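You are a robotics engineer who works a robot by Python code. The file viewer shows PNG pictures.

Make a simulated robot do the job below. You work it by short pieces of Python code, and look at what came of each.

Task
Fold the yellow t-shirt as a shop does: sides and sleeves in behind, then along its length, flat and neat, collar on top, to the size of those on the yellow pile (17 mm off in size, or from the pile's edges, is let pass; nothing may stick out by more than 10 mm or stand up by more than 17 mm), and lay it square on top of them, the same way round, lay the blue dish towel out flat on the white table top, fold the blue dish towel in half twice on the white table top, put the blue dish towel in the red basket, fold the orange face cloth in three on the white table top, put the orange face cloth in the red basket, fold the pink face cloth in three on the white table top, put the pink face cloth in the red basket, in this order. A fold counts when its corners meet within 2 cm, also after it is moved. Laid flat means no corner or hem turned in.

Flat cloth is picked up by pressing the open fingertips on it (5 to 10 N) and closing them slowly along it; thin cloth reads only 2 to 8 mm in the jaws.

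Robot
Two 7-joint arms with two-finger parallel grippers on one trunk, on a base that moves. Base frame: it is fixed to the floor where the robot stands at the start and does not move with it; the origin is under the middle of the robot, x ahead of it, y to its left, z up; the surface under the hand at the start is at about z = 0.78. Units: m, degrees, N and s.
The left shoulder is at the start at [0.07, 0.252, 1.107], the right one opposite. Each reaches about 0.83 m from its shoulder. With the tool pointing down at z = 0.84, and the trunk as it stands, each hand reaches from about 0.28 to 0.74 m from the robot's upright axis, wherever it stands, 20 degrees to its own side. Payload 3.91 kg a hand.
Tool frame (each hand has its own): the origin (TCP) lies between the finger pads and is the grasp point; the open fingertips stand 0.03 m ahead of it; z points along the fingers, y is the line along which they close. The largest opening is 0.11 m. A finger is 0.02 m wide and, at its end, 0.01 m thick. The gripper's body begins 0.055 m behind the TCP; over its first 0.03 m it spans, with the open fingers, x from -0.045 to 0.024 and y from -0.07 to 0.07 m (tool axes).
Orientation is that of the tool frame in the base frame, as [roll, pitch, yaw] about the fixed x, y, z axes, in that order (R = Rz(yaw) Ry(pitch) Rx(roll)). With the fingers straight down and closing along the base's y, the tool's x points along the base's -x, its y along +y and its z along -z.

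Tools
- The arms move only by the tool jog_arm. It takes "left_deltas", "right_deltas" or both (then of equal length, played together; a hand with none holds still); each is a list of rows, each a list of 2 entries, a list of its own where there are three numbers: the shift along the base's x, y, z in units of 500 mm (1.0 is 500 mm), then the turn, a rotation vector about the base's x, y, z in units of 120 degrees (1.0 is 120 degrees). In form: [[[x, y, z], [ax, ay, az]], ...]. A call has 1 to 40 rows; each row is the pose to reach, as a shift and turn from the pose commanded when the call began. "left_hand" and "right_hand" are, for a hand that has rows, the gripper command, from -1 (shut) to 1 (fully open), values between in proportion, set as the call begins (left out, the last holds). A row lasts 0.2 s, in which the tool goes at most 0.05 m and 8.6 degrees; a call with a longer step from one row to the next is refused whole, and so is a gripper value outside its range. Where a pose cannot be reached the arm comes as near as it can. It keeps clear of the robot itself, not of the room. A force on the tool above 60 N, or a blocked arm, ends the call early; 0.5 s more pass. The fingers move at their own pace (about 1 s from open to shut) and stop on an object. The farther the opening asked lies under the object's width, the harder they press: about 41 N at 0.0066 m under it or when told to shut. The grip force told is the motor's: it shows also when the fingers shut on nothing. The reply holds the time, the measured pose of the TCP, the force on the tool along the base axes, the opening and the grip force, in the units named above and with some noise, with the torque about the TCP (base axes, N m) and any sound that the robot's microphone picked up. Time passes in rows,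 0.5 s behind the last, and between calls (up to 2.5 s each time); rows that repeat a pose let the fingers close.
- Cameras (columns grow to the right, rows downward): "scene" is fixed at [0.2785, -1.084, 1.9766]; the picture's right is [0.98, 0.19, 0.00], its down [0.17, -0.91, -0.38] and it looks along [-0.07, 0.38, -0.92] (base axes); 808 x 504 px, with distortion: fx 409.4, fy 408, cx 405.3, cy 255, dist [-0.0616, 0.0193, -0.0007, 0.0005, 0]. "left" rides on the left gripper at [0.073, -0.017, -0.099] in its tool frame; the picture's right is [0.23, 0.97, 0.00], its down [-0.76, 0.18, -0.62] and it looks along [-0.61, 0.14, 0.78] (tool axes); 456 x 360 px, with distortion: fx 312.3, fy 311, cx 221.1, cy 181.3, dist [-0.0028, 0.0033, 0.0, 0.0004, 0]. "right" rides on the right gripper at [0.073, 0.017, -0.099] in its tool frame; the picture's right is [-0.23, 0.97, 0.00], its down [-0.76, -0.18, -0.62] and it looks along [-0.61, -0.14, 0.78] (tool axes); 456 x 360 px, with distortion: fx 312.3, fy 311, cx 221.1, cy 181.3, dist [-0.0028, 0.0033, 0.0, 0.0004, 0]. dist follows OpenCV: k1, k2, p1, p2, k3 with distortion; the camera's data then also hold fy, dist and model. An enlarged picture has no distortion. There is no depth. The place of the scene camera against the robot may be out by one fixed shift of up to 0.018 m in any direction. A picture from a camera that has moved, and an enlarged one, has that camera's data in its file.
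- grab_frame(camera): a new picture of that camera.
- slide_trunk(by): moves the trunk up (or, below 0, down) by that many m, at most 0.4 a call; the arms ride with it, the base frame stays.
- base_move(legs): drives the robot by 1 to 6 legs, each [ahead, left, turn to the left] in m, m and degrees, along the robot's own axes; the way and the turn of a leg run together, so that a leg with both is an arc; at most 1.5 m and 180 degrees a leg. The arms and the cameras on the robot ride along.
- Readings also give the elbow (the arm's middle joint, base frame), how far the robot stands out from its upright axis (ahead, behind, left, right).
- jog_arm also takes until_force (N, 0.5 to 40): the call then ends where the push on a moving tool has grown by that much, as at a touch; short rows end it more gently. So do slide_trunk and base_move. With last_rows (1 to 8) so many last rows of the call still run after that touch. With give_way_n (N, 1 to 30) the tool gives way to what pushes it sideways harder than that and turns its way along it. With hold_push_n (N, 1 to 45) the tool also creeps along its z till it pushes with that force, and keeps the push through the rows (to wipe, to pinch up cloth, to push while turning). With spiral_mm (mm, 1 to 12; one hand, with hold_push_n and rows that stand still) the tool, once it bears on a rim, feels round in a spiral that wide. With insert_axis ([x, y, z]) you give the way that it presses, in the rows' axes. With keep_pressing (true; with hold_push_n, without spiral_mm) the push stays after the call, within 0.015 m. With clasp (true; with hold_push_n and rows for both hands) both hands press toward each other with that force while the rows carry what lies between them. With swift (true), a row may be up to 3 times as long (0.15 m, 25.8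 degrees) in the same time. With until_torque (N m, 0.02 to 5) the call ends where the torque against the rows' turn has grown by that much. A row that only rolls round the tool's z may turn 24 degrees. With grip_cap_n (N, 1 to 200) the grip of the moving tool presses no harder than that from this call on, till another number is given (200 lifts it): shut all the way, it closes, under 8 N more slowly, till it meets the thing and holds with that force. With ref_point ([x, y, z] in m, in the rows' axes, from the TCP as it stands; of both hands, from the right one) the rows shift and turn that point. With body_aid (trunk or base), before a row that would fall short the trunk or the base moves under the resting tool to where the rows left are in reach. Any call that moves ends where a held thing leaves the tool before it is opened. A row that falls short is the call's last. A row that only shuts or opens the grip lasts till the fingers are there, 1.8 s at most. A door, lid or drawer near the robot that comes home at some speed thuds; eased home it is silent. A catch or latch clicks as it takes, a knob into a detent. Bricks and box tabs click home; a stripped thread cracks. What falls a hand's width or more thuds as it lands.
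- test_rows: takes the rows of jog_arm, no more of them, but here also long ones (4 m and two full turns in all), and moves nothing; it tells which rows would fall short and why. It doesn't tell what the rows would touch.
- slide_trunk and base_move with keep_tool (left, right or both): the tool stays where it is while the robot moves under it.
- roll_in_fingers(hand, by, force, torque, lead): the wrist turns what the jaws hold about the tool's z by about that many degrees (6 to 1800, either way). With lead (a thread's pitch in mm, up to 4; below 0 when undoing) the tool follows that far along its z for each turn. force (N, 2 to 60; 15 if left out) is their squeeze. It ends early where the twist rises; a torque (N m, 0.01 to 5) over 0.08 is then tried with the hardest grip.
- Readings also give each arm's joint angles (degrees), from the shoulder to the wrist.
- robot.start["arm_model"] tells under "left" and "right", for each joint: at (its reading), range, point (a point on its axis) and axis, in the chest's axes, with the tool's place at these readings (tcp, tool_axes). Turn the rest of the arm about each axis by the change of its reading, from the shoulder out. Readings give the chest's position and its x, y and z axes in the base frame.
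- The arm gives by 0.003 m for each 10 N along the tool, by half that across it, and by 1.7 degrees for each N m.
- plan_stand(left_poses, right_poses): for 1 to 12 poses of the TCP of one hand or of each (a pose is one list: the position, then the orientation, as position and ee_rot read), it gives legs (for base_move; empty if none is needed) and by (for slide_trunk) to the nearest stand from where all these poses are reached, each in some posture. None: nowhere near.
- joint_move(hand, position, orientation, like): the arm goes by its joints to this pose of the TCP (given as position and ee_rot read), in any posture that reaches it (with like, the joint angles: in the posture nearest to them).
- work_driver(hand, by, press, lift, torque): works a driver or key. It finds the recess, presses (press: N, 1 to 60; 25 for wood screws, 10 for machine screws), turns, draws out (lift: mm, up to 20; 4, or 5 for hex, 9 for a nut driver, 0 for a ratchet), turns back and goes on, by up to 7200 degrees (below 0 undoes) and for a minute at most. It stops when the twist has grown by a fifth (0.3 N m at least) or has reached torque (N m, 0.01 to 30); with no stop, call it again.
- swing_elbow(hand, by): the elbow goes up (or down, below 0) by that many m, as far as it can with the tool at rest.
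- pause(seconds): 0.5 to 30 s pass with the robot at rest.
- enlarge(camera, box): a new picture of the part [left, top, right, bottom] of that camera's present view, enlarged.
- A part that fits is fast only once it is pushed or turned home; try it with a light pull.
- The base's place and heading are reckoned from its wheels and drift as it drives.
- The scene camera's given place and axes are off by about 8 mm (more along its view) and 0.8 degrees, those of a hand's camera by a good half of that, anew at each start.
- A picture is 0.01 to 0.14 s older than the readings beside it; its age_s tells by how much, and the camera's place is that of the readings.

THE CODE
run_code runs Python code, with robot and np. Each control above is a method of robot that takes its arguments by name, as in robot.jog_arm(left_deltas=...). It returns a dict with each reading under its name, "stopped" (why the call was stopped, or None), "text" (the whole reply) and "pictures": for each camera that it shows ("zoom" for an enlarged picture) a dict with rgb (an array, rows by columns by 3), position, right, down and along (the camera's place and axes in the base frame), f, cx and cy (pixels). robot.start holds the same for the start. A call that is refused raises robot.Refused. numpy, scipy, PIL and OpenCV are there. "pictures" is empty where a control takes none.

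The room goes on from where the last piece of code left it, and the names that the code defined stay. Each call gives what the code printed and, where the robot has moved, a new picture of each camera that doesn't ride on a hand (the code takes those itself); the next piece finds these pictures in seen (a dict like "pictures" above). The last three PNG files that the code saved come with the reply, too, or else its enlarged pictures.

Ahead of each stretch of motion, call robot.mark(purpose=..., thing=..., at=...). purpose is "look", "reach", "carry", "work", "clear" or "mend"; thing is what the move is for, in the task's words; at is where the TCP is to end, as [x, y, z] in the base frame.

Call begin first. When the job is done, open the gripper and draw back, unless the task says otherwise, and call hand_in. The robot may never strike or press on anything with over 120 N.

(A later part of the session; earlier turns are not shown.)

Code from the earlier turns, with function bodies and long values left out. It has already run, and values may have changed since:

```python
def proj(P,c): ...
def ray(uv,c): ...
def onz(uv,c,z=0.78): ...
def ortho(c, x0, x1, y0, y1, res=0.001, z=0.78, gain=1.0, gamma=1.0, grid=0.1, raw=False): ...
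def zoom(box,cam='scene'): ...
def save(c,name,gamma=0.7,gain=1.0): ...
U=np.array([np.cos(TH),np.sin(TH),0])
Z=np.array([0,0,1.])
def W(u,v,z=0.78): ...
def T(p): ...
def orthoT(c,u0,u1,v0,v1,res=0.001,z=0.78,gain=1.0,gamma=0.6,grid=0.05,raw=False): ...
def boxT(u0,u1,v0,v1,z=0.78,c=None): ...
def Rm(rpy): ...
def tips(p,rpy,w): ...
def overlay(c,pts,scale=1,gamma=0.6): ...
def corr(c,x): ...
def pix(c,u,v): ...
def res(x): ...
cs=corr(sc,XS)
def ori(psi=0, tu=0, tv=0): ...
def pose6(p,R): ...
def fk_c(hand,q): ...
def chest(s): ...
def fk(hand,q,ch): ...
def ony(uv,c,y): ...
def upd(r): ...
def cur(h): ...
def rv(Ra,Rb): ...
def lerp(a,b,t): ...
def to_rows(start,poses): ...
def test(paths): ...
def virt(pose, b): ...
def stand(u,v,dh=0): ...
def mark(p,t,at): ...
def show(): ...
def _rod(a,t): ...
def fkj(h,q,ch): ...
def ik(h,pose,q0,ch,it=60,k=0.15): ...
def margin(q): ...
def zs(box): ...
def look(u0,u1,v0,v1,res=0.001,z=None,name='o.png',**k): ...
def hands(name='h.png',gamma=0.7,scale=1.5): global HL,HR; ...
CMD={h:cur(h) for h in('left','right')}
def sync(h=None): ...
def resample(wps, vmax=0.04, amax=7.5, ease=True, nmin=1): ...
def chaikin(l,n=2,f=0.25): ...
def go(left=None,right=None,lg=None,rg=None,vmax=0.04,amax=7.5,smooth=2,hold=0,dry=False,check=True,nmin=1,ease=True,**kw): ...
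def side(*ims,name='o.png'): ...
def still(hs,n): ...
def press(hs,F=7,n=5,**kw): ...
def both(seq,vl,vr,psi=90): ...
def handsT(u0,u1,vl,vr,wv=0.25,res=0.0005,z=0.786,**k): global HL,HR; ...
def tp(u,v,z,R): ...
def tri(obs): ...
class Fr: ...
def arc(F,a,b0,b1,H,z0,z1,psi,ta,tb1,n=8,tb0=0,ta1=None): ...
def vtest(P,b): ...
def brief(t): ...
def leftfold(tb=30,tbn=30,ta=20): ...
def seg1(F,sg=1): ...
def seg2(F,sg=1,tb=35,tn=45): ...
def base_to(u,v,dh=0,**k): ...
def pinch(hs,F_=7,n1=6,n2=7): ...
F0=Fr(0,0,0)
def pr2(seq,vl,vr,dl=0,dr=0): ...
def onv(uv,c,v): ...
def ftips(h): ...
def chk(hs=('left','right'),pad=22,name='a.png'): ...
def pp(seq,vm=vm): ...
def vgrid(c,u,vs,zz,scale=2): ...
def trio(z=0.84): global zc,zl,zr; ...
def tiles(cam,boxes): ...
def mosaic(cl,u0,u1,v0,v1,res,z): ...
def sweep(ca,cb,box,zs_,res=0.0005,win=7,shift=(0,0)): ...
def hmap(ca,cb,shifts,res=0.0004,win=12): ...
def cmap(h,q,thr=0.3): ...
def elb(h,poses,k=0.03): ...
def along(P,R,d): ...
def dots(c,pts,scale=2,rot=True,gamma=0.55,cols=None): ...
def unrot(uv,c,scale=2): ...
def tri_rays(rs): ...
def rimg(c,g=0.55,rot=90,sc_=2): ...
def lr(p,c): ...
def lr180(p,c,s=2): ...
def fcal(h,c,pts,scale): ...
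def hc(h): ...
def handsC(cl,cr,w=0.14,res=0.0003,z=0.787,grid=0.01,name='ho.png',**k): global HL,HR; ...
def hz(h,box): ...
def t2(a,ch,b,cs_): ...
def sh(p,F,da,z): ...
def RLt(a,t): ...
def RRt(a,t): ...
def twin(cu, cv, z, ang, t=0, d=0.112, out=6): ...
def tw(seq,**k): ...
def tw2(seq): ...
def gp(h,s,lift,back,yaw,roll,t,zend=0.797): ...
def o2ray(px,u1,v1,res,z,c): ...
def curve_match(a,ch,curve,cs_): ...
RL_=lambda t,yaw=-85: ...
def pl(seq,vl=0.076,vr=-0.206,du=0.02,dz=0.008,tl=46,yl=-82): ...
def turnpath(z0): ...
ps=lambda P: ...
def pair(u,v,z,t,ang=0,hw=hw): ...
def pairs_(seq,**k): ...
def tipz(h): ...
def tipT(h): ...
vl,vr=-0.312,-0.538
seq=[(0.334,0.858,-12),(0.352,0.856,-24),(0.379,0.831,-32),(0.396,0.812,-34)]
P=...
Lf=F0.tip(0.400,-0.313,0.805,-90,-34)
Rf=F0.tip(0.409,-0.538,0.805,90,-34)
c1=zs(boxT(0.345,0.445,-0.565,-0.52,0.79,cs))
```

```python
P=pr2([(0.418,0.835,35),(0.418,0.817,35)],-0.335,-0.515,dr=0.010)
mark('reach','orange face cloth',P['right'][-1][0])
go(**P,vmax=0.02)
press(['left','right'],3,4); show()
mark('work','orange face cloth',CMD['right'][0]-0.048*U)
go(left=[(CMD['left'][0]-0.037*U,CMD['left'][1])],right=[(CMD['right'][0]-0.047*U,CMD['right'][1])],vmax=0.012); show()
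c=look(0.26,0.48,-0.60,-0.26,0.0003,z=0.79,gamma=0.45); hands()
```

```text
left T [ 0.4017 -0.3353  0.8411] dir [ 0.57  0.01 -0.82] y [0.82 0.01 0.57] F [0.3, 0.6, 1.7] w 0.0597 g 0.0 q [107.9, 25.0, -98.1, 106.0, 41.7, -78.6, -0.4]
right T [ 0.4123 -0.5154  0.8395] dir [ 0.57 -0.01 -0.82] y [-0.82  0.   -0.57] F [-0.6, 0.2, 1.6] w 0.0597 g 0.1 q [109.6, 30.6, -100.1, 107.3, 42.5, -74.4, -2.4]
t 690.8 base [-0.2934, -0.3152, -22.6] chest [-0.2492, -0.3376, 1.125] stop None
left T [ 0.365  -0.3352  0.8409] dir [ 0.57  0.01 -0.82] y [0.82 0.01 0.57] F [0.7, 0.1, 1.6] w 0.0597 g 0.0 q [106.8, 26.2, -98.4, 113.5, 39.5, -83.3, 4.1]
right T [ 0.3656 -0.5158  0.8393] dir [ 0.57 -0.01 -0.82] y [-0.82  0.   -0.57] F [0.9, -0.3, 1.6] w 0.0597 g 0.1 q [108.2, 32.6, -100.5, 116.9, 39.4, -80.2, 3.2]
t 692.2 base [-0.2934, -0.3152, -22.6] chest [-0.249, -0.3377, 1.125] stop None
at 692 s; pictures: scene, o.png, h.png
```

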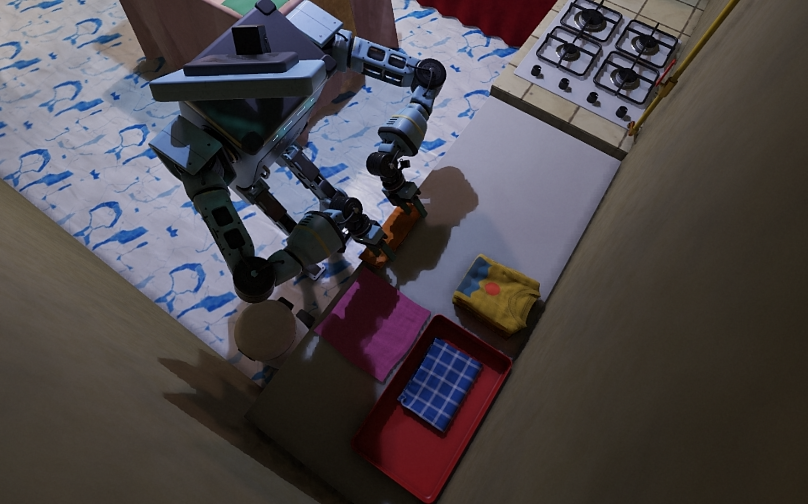

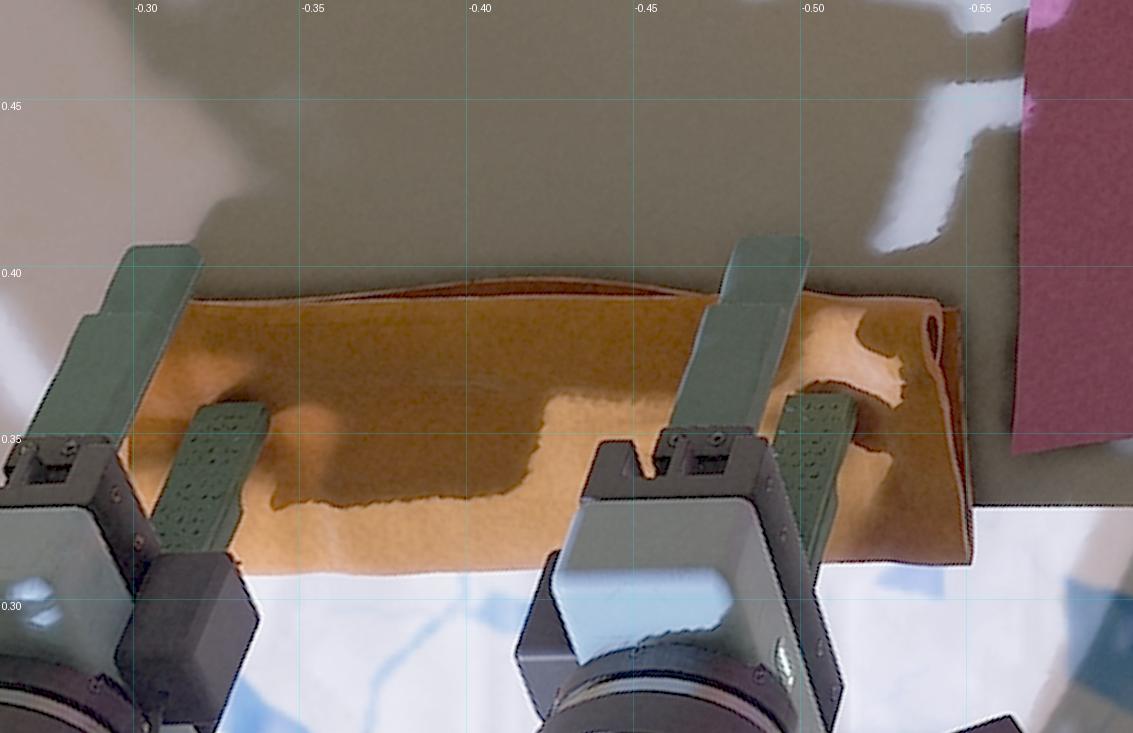

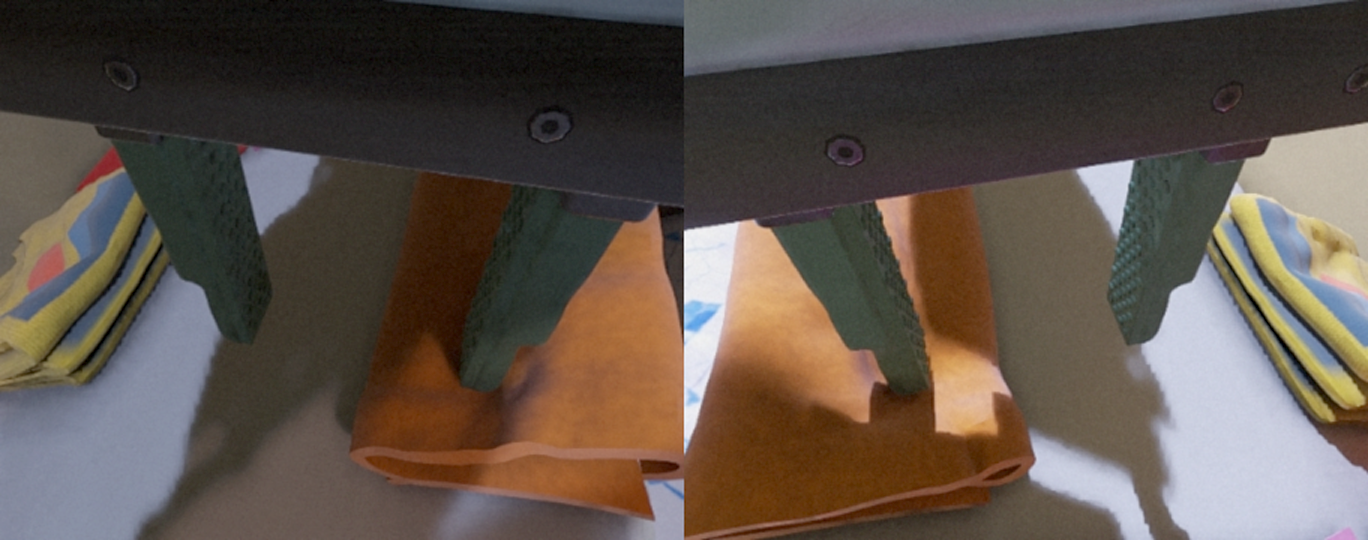

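```python
a,b=CMD['left'],CMD['right']
go(left=[(a[0]-0.004*U,a[1]),(a[0]-0.004*U+0.022*Z,a[1])],right=[(b[0]-0.005*U,b[1]),(b[0]-0.005*U+0.022*Z,b[1])],vmax=0.012,smooth=0,ease=False); sync()
vl,vr=-0.317,-0.541
P=dict(left=[F0.tip(0.31,-0.325,0.845,-90,52),F0.tip(0.286,vl,0.805,-90,66),F0.tip(0.30,vl,0.787,-90,74)],
       right=[F0.tip(0.31,-0.53,0.845,90,52),F0.tip(0.286,vr,0.805,90,66),F0.tip(0.30,vr,0.787,90,74)])
mark('reach','orange face cloth',F0.tip(0.322,vr,0.793,90,74)[0])
go(**P,lg=0.06,rg=0.06,vmax=0.025,amax=6.5); sync(); show(); hands()
c=look(0.26,0.48,-0.60,-0.26,0.0003,z=0.79,gamma=0.45)
```

```text
left T [ 0.2705 -0.3168  0.7954] dir [ 0.96 -0.01 -0.27] y [0.27 0.   0.96] F [-0.1, 0.1, 0.3] w 0.0601 g 0.1 q [92.2, 22.8, -123.3, 123.5, -22.6, -108.1, 25.4]
right T [ 0.2703 -0.5409  0.7956] dir [ 0.96  0.   -0.28] y [-0.28  0.   -0.96] F [0.1, 0.2, 0.1] w 0.0597 g 0.1 q [89.1, 32.8, -121.2, 127.3, -28.9, -103.5, 22.5]
t 695.2 base [-0.2934, -0.3152, -22.6] chest [-0.2494, -0.3377, 1.1263] stop None
at 695 s; pictures: scene, h.png, o.png
```

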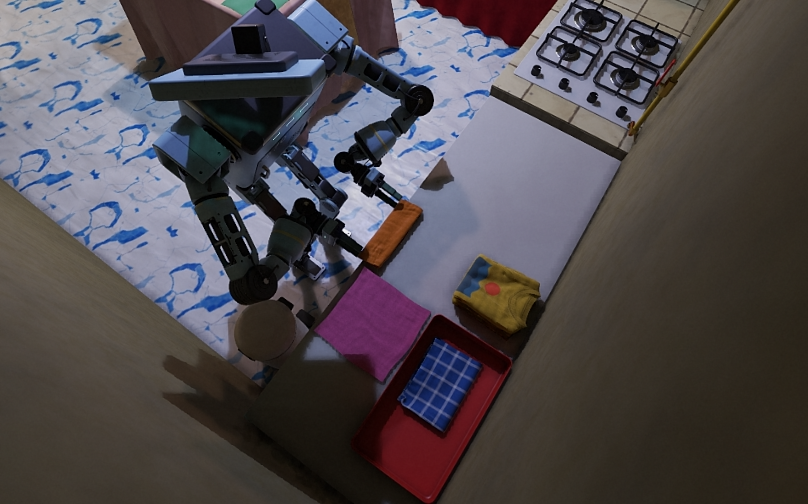

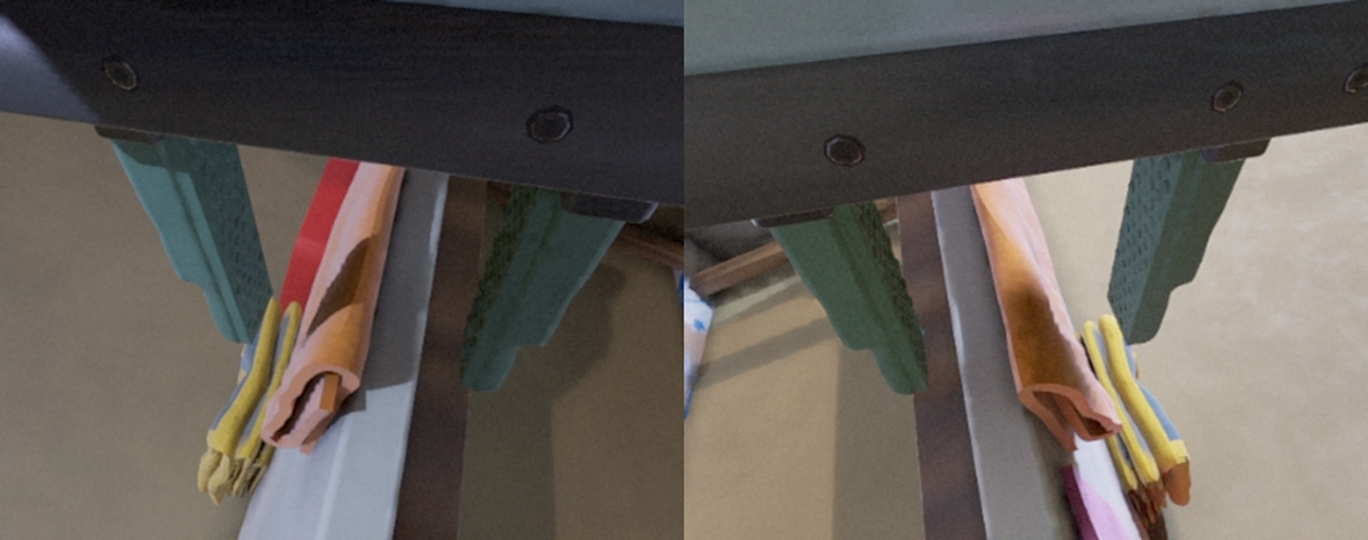

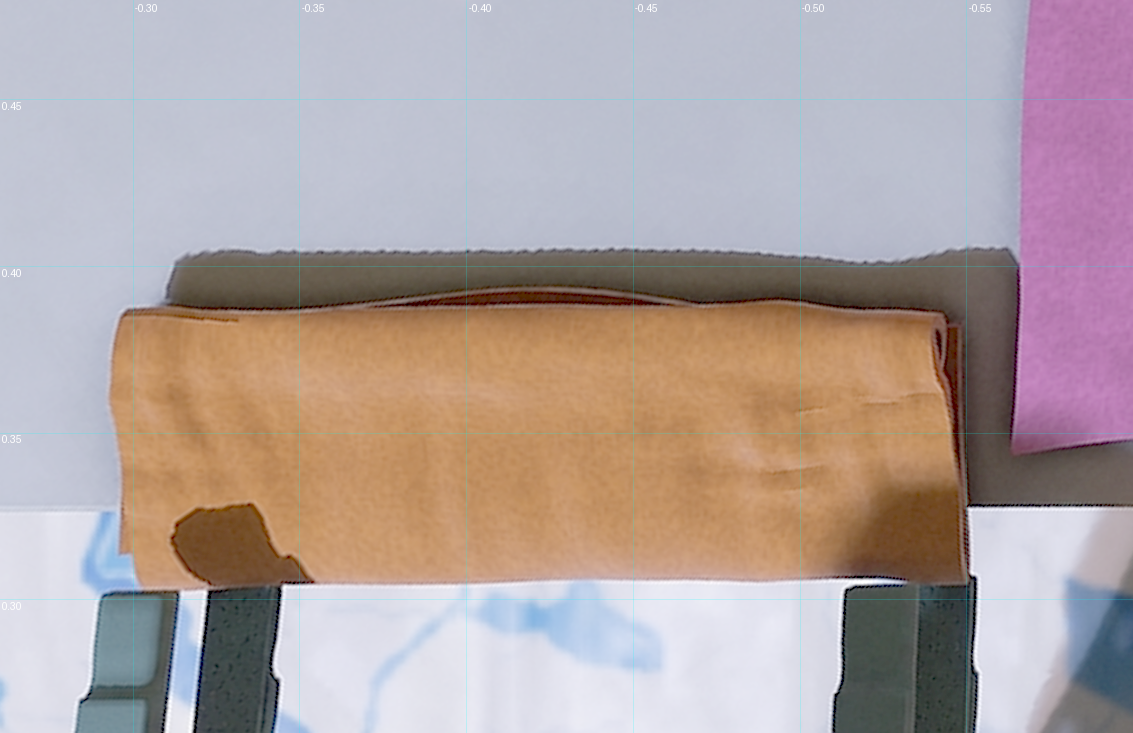

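```python
b=hz('right',[160,50,245,115]); a=hz('left',[205,50,290,120])
side(rimg(a,0.4,180,2),rimg(b,0.35,180,2))
```

```text
at 695 s; pictures: o.png
```

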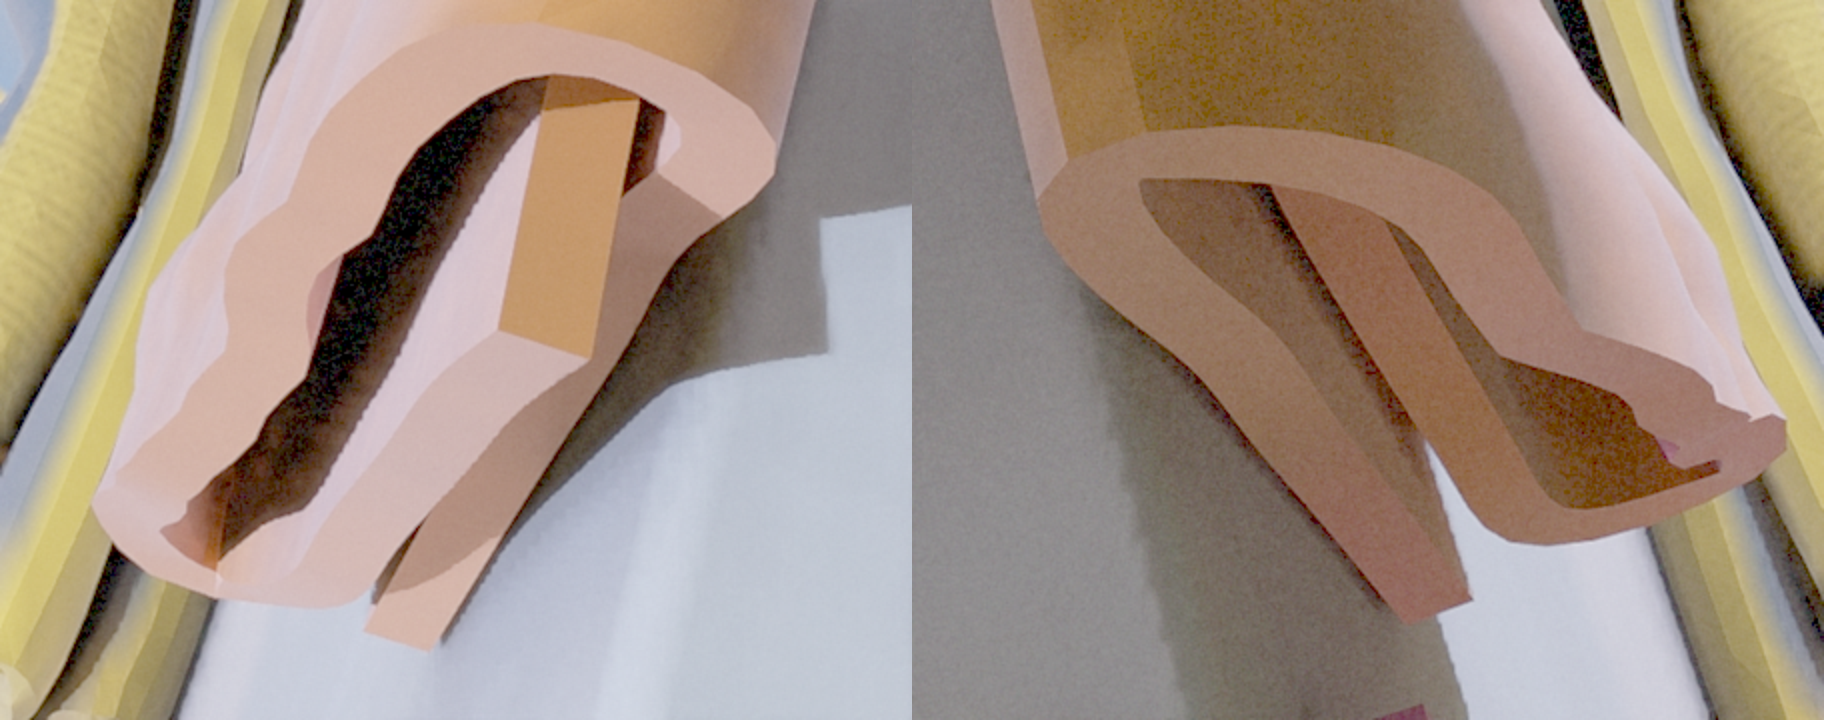

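```python
go(**pr2([(0.323,0.791,74)],vl,vr),vmax=0.015,lg=0.036,rg=0.036,grip_cap_n=200)
go(**pr2([(0.323,0.794,74)],vl,vr),lg=0,rg=0,grip_cap_n=25,nmin=3,ease=False,hold=2)
upd(robot.jog_arm(**still(['left','right'],2),left_hand=-1,right_hand=-1,grip_cap_n=25)); show(); hands('s.png')
mark('carry','orange face cloth',F0.tip(0.74,-0.85,0.82,90,40)[0])
go(**pr2([(0.333,0.82,66),(0.37,0.88,52),(0.42,0.99,42)],vl,vr),vmax=0.028,amax=6.5); show(); hands()
```

```text
left T [ 0.2934 -0.3172  0.8031] dir [ 0.96 -0.   -0.28] y [ 0.28 -0.    0.96] F [0.0, -0.2, 0.1] w 0.0066 g 25.1 q [91.7, 25.1, -118.4, 122.3, -21.9, -103.5, 21.7]
right T [ 0.292  -0.5414  0.8003] dir [ 0.96 -0.   -0.28] y [-0.28 -0.   -0.96] F [-6.9, 2.8, -3.3] w 0.009 g 25.7 q [88.3, 34.7, -116.1, 125.9, -27.3, -98.8, 19.4]
t 698.2 base [-0.2934, -0.3152, -22.6] chest [-0.2497, -0.3376, 1.1258] stop None
left T [ 0.4003 -0.3176  1.0125] dir [ 0.67 -0.   -0.74] y [ 0.74 -0.01  0.67] F [-0.1, -0.1, 0.0] w 0.0066 g 25.5 q [117.5, 29.8, -82.2, 115.7, 50.4, -92.1, -8.0]
right T [ 0.4007 -0.5413  1.0123] dir [ 0.67  0.   -0.74] y [-0.74 -0.   -0.67] F [0.4, 0.1, -0.4] w 0.0066 g 29.4 q [118.5, 37.8, -83.3, 119.5, 51.5, -89.0, -9.7]
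t 700.7 base [-0.2934, -0.3152, -22.6] chest [-0.2493, -0.3378, 1.1258] stop None
at 701 s; pictures: scene, s.png, h.png
```

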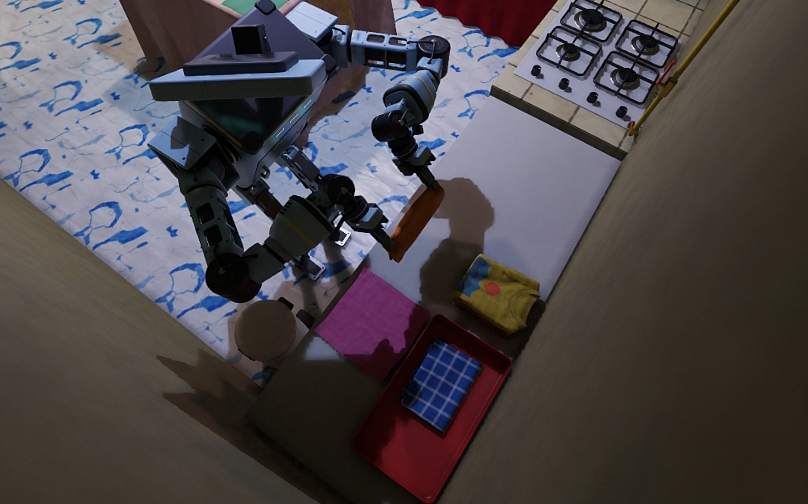

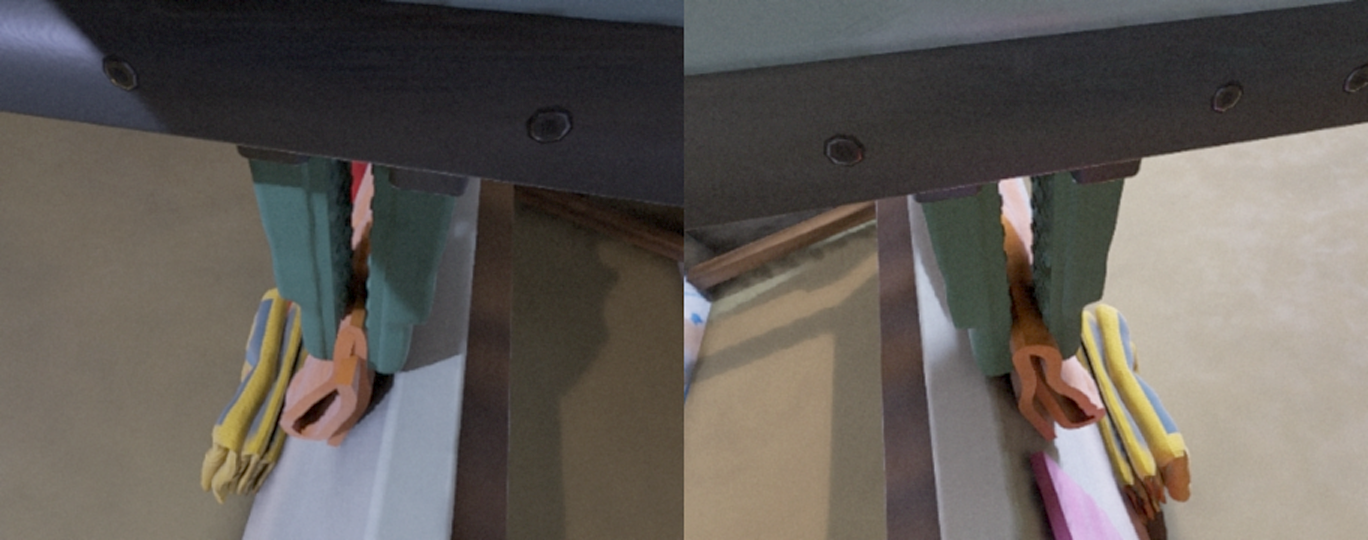

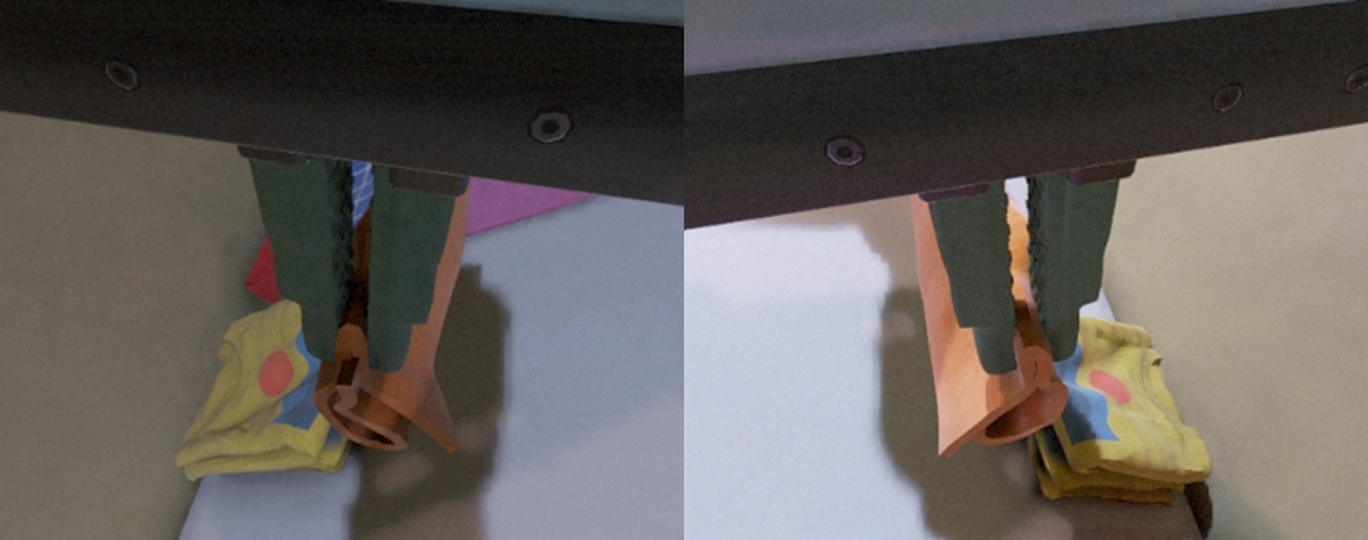

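```python
base_to(0.09,-0.415,-20); show(); hands()
cl,cr=hc('left'),hc('right')
side(orthoT(cl,0.55,0.88,-0.92,-0.52,0.0007,0.792,gamma=0.45),orthoT(cr,0.55,0.88,-0.92,-0.52,0.0007,0.792,gamma=0.45))
print(tipT('left'),tipT('right'))
```

```text
base at [ 0.09  -0.417  0.   ] -42.3
left T [ 0.636  -0.5158  1.0126] dir [ 0.63 -0.23 -0.74] y [ 0.7  -0.25  0.67] F [-0.1, -0.1, 0.0] w 0.0066 g 25.3 q [117.5, 29.8, -82.2, 115.8, 50.5, -92.3, -7.8]
right T [ 0.5625 -0.7265  1.0116] dir [ 0.63 -0.23 -0.74] y [-0.7   0.24 -0.67] F [-0.3, 0.1, -0.4] w 0.0066 g 28.8 q [118.5, 37.7, -83.4, 119.4, 51.7, -89.1, -10.1]
t 703.9 base [-0.0791, -0.4193, -42.3] chest [-0.0432, -0.4531, 1.1261] stop None
[ 0.65489318 -0.522616    0.99030566] [ 0.58142311 -0.73325429  0.98934103]
at 704 s; pictures: scene, h.png, o.png
```

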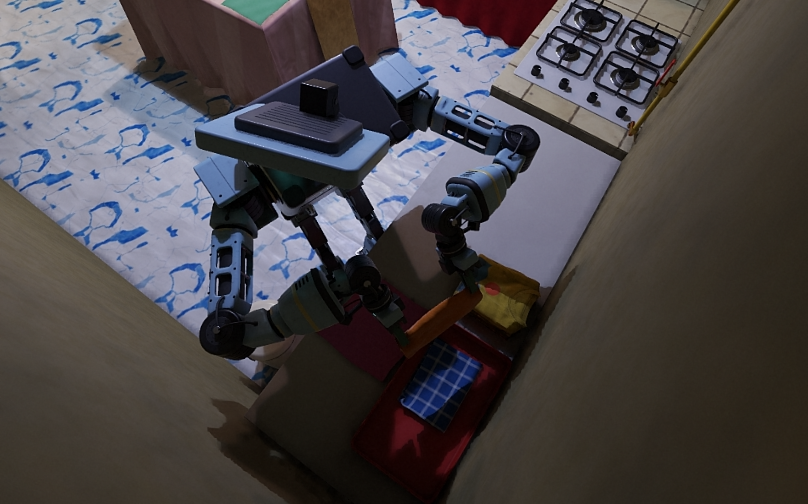

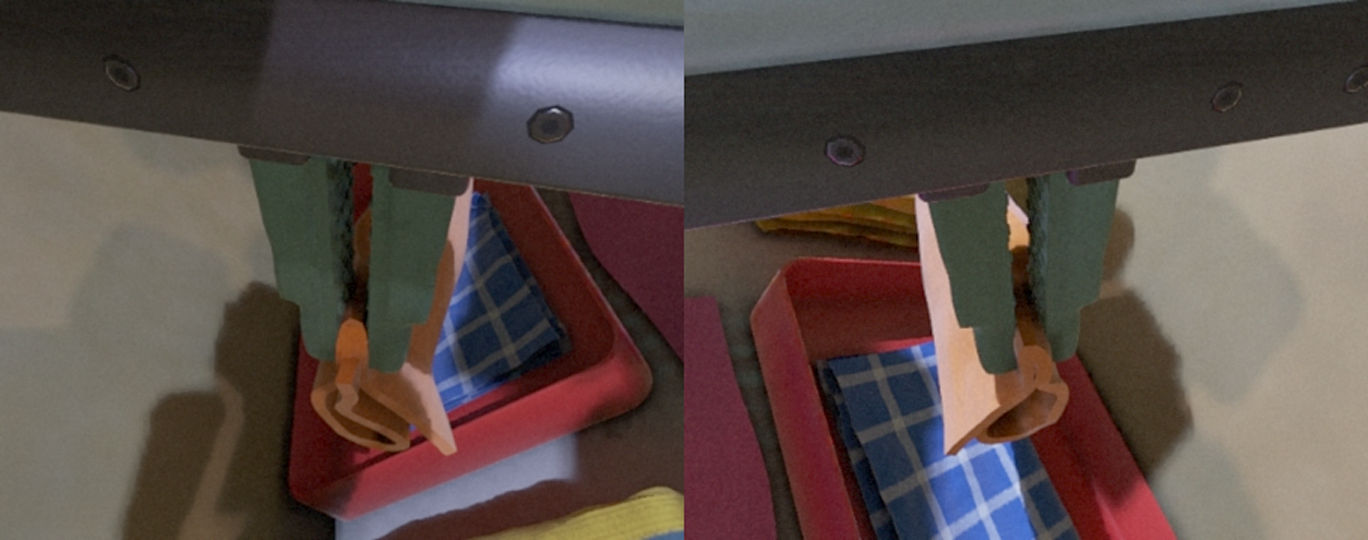

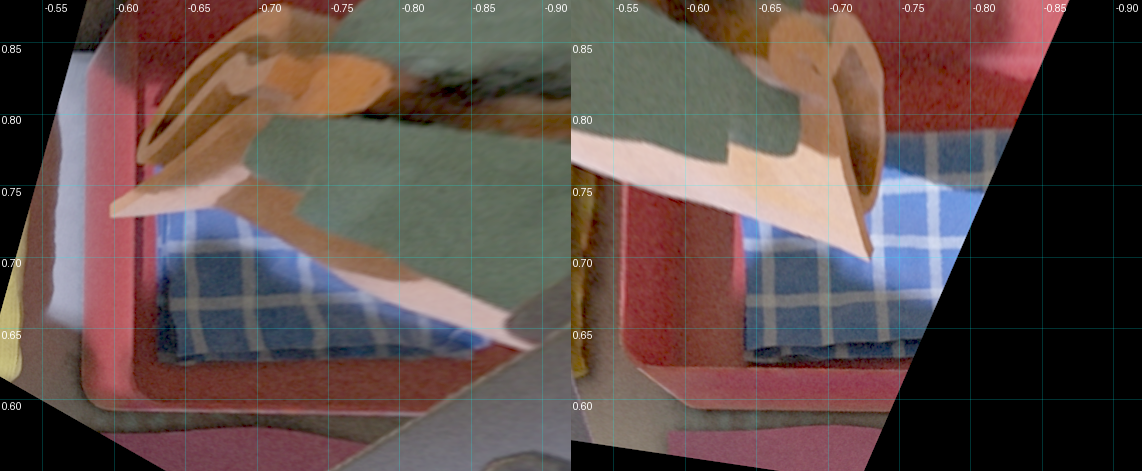

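```python
vc=-0.742; hw2=0.112
P1=pairs_([(0.715,-0.69,0.97,45,-8),(0.79,vc,0.92,50,0),(0.797,vc,0.872,50,0)],hw=hw2)
P2=pairs_([(0.79,vc,0.856,50),(0.762,vc,0.832,45),(0.731,vc,0.813,40)],hw=hw2)
go(**P1,dry=True); elb('right',P1['right']+P2['right']); elb('left',P1['left']+P2['left'])
mark('carry','orange face cloth',P2['right'][-1][0])
go(**P1,vmax=0.025,amax=5); show(); hands()
c=look(0.55,0.90,-0.95,-0.5,0.0006,gamma=0.45)
```

```text
9 rows: every row is in reach
right [114.  36. -82.  92.  53. -64. -40.] 0.0 elbow [ 0.281 -0.936  1.097] wrist [ 0.545 -0.779  1.126]
right [108.  27. -79.  61.  63. -42. -70.] 0.0 elbow [ 0.316 -0.897  1.064] wrist [ 0.622 -0.854  1.061]
right [103.  24. -77.  55.  62. -38. -73.] 0.0 elbow [ 0.322 -0.881  1.038] wrist [ 0.629 -0.854  1.013]
right [100.  25. -76.  57.  59. -38. -72.] 0.0 elbow [ 0.316 -0.884  1.026] wrist [ 0.622 -0.854  0.997]
right [ 98.  28. -75.  62.  58. -43. -71.] 0.0 elbow [ 0.302 -0.896  1.017] wrist [ 0.606 -0.854  0.988]
right [ 96.  31. -74.  67.  58. -48. -69.] 0.0 elbow [ 0.287 -0.908  1.011] wrist [ 0.59  -0.854  0.981]
left [117.  16. -87.  91.  44. -89.  -5.] 0.0 elbow [ 0.567 -0.249  1.112] wrist [ 0.577 -0.557  1.126]
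left [112.   1. -90.  62.  34. -81.  -4.] 0.0 elbow [ 0.541 -0.332  1.079] wrist [ 0.622 -0.63   1.061]
left [107.   0. -89.  58.  30. -77.  -4.] 0.0 elbow [ 0.533 -0.339  1.049] wrist [ 0.629 -0.63   1.013]
left [104.   0. -88.  58.  27. -77.  -3.] 0.0 elbow [ 0.53  -0.338  1.036] wrist [ 0.622 -0.63   0.997]
left [102.   1. -86.  62.  28. -80.  -3.] 0.0 elbow [ 0.528 -0.333  1.022] wrist [ 0.606 -0.63   0.988]
left [100.   1. -85.  65.  31. -83.  -2.] 0.0 elbow [ 0.527 -0.329  1.012] wrist [ 0.59  -0.63   0.982]
left T [ 0.7736 -0.6301  0.8908] dir [ 0.76 -0.   -0.64] y [ 0.64 -0.01  0.76] F [-0.2, -0.2, -0.1] w 0.0066 g 24.9 q [107.6, 0.1, -90.9, 57.8, 30.9, -76.3, -3.2]
right T [ 0.7736 -0.8542  0.8909] dir [ 0.76  0.   -0.64] y [-0.64 -0.   -0.76] F [-0.2, -0.1, -0.4] w 0.0066 g 29.0 q [105.5, 24.4, -83.3, 55.0, 65.2, -35.8, -71.0]
t 707.2 base [-0.0792, -0.4193, -42.4] chest [-0.0436, -0.4532, 1.1263] stop None
at 708 s; pictures: scene, h.png, o.png
```

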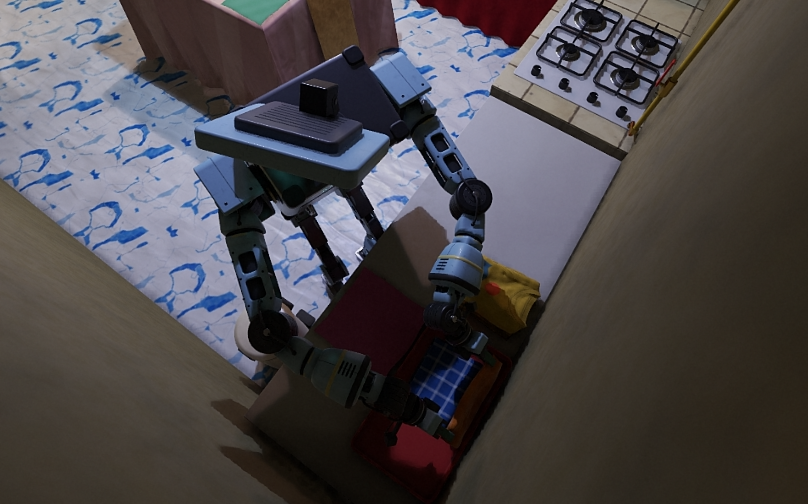

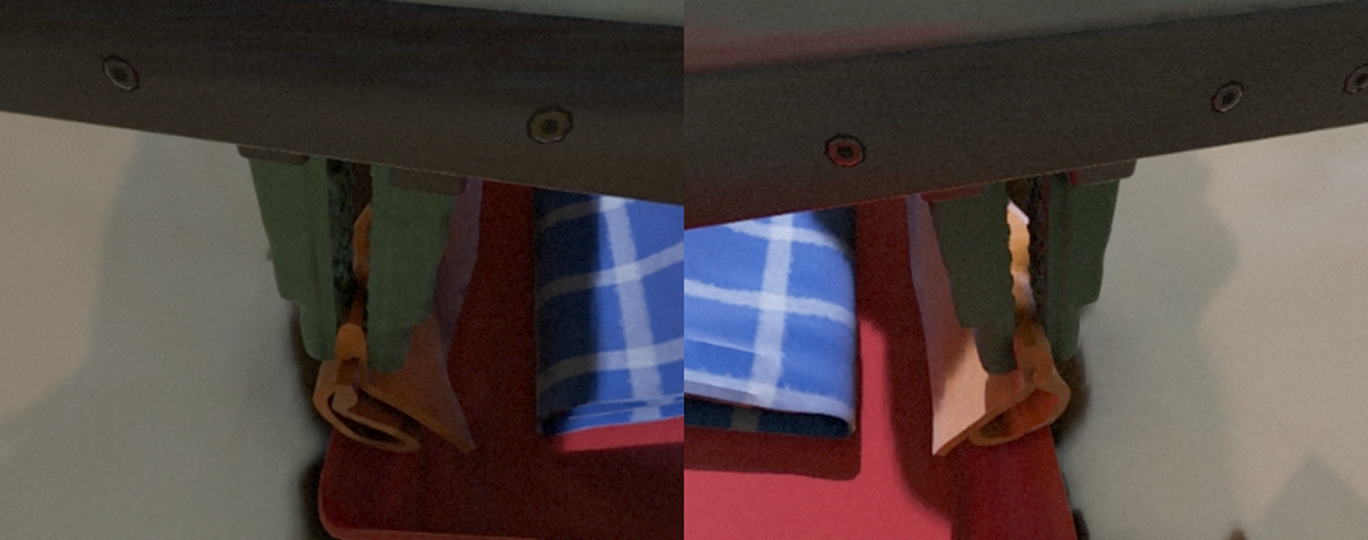

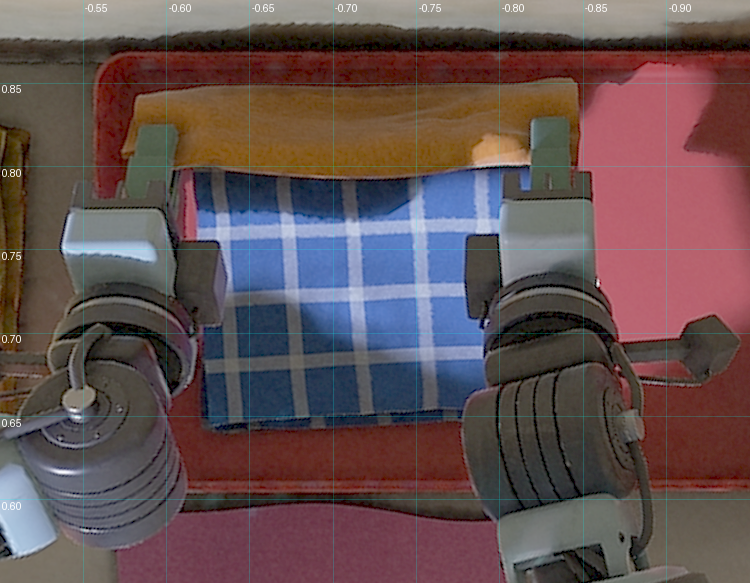

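```python
P2=pairs_([(0.781,vc,0.862,50),(0.754,vc,0.838,46),(0.727,vc,0.816,41)],hw=hw2)
go(**P2,vmax=0.012,amax=4); show(); hands()
c=look(0.55,0.90,-0.95,-0.5,0.0006,gamma=0.45)
```

```text
left T [ 0.7072 -0.6304  0.8394] dir [ 0.66 -0.   -0.75] y [0.75 0.   0.66] F [-0.1, -0.1, 0.1] w 0.0066 g 24.8 q [103.2, 1.7, -91.1, 67.4, 34.9, -81.9, 1.9]
right T [ 0.7069 -0.8544  0.8388] dir [ 0.66 -0.   -0.75] y [-0.75  0.   -0.66] F [0.1, 0.0, -0.3] w 0.0066 g 28.8 q [103.1, 33.1, -87.3, 70.0, 61.8, -42.0, -62.5]
t 710.0 base [-0.0791, -0.4193, -42.3] chest [-0.0435, -0.4532, 1.126] stop None
at 710 s; pictures: scene, h.png, o.png
```

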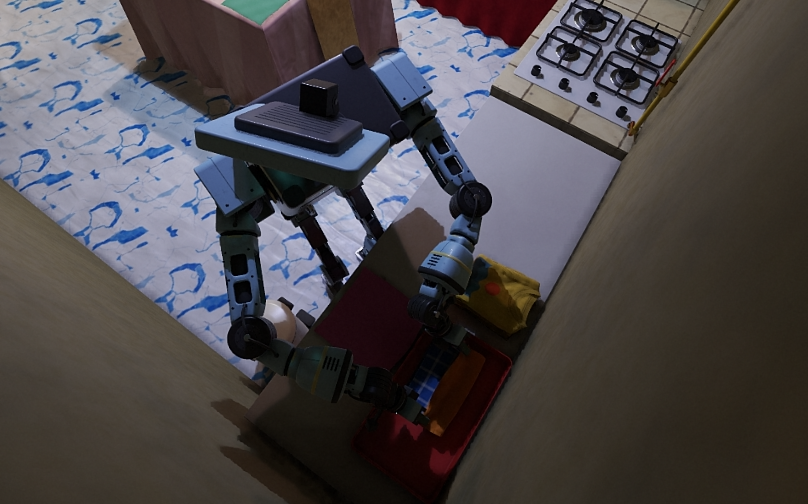

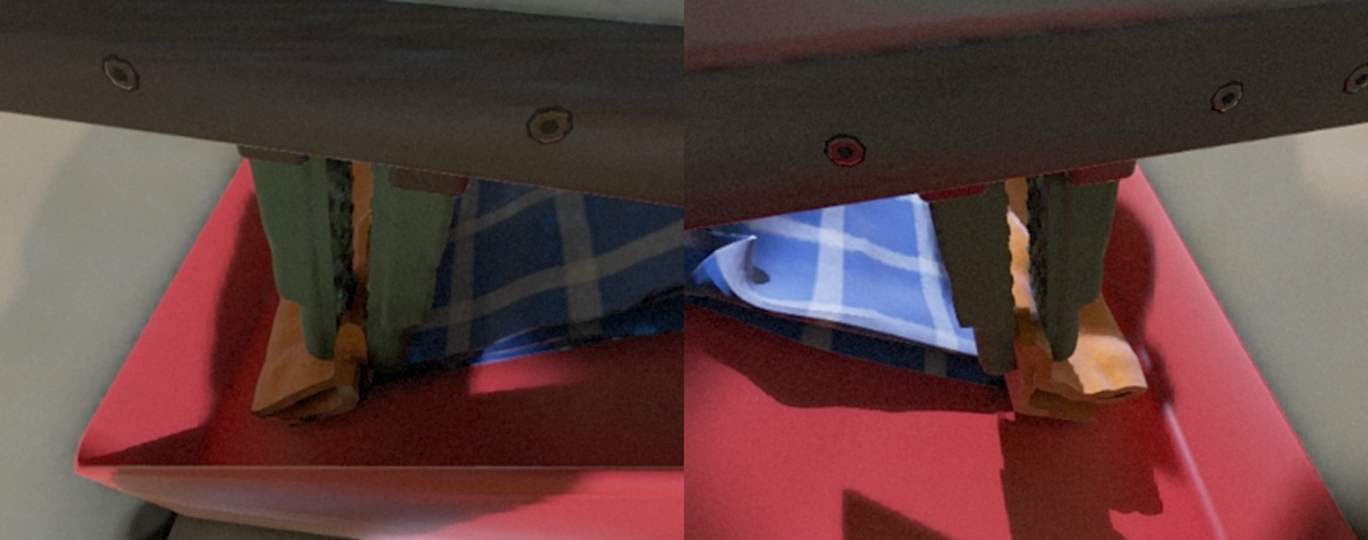

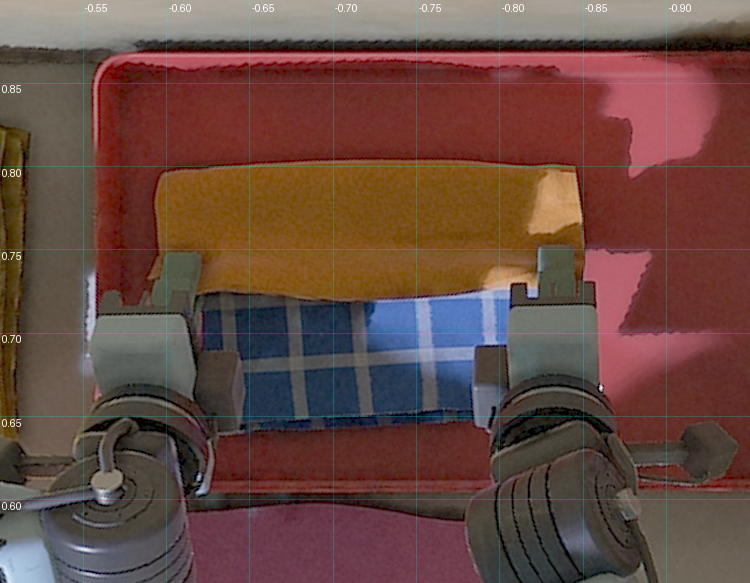

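```python
a=hz('left',[205,60,305,140]); b=hz('right',[140,60,250,140])
side(rimg(a,0.35,180,2),rimg(b,0.45,180,2))
c1=zs(boxT(0.71,0.83,-0.88,-0.80,0.8,cs)); rimg(c1,0.4,0,1).save('s.png')
```

```text
at 710 s; pictures: o.png, s.png
```

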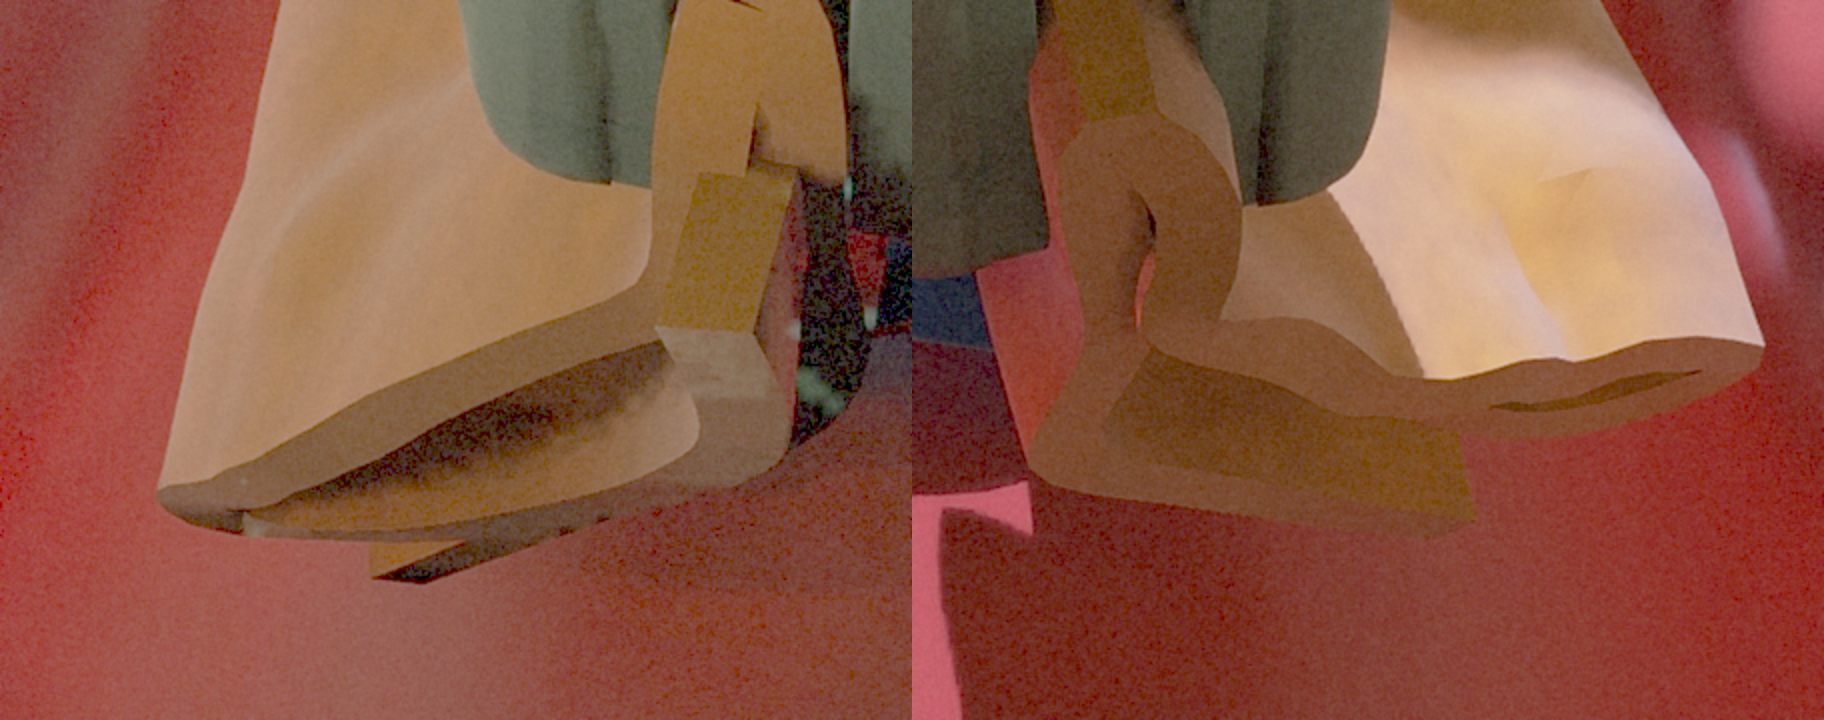

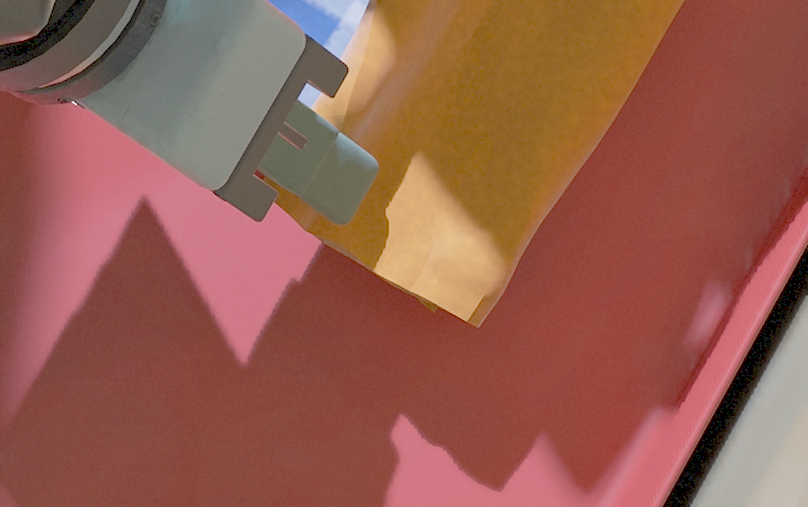

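```python
Lf,Rf=CMD['left'],CMD['right']
mark('clear','orange face cloth',pair(0.67,vc,0.92,28,hw=hw2)[1][0])
go(left=[Lf],right=[Rf],lg=0.026,rg=0.026,nmin=2,check=False)
go(**pairs_([(0.70,vc,0.828,38),(0.685,vc,0.86,33),(0.68,vc,0.91,26)],hw=hw2),vmax=0.016); show(); hands()
c=look(0.55,0.90,-0.95,-0.5,0.0006,gamma=0.45,z=0.80)
```

```text
left T [ 0.6663 -0.6303  0.9375] dir [ 0.44 -0.   -0.9 ] y [ 0.9  -0.    0.44] F [0.3, 0.2, 0.2] w 0.0257 g 0.0 q [110.4, 2.7, -79.6, 73.2, 52.8, -95.5, -4.8]
right T [ 0.6663 -0.854   0.9372] dir [ 0.44 -0.   -0.9 ] y [-0.9  -0.   -0.44] F [-0.1, -0.2, -0.2] w 0.0257 g 0.0 q [114.3, 35.4, -84.5, 75.4, 76.2, -67.8, -67.8]
t 713.0 base [-0.0791, -0.4193, -42.4] chest [-0.0436, -0.4532, 1.1264] stop None
at 713 s; pictures: scene, h.png, o.png
```

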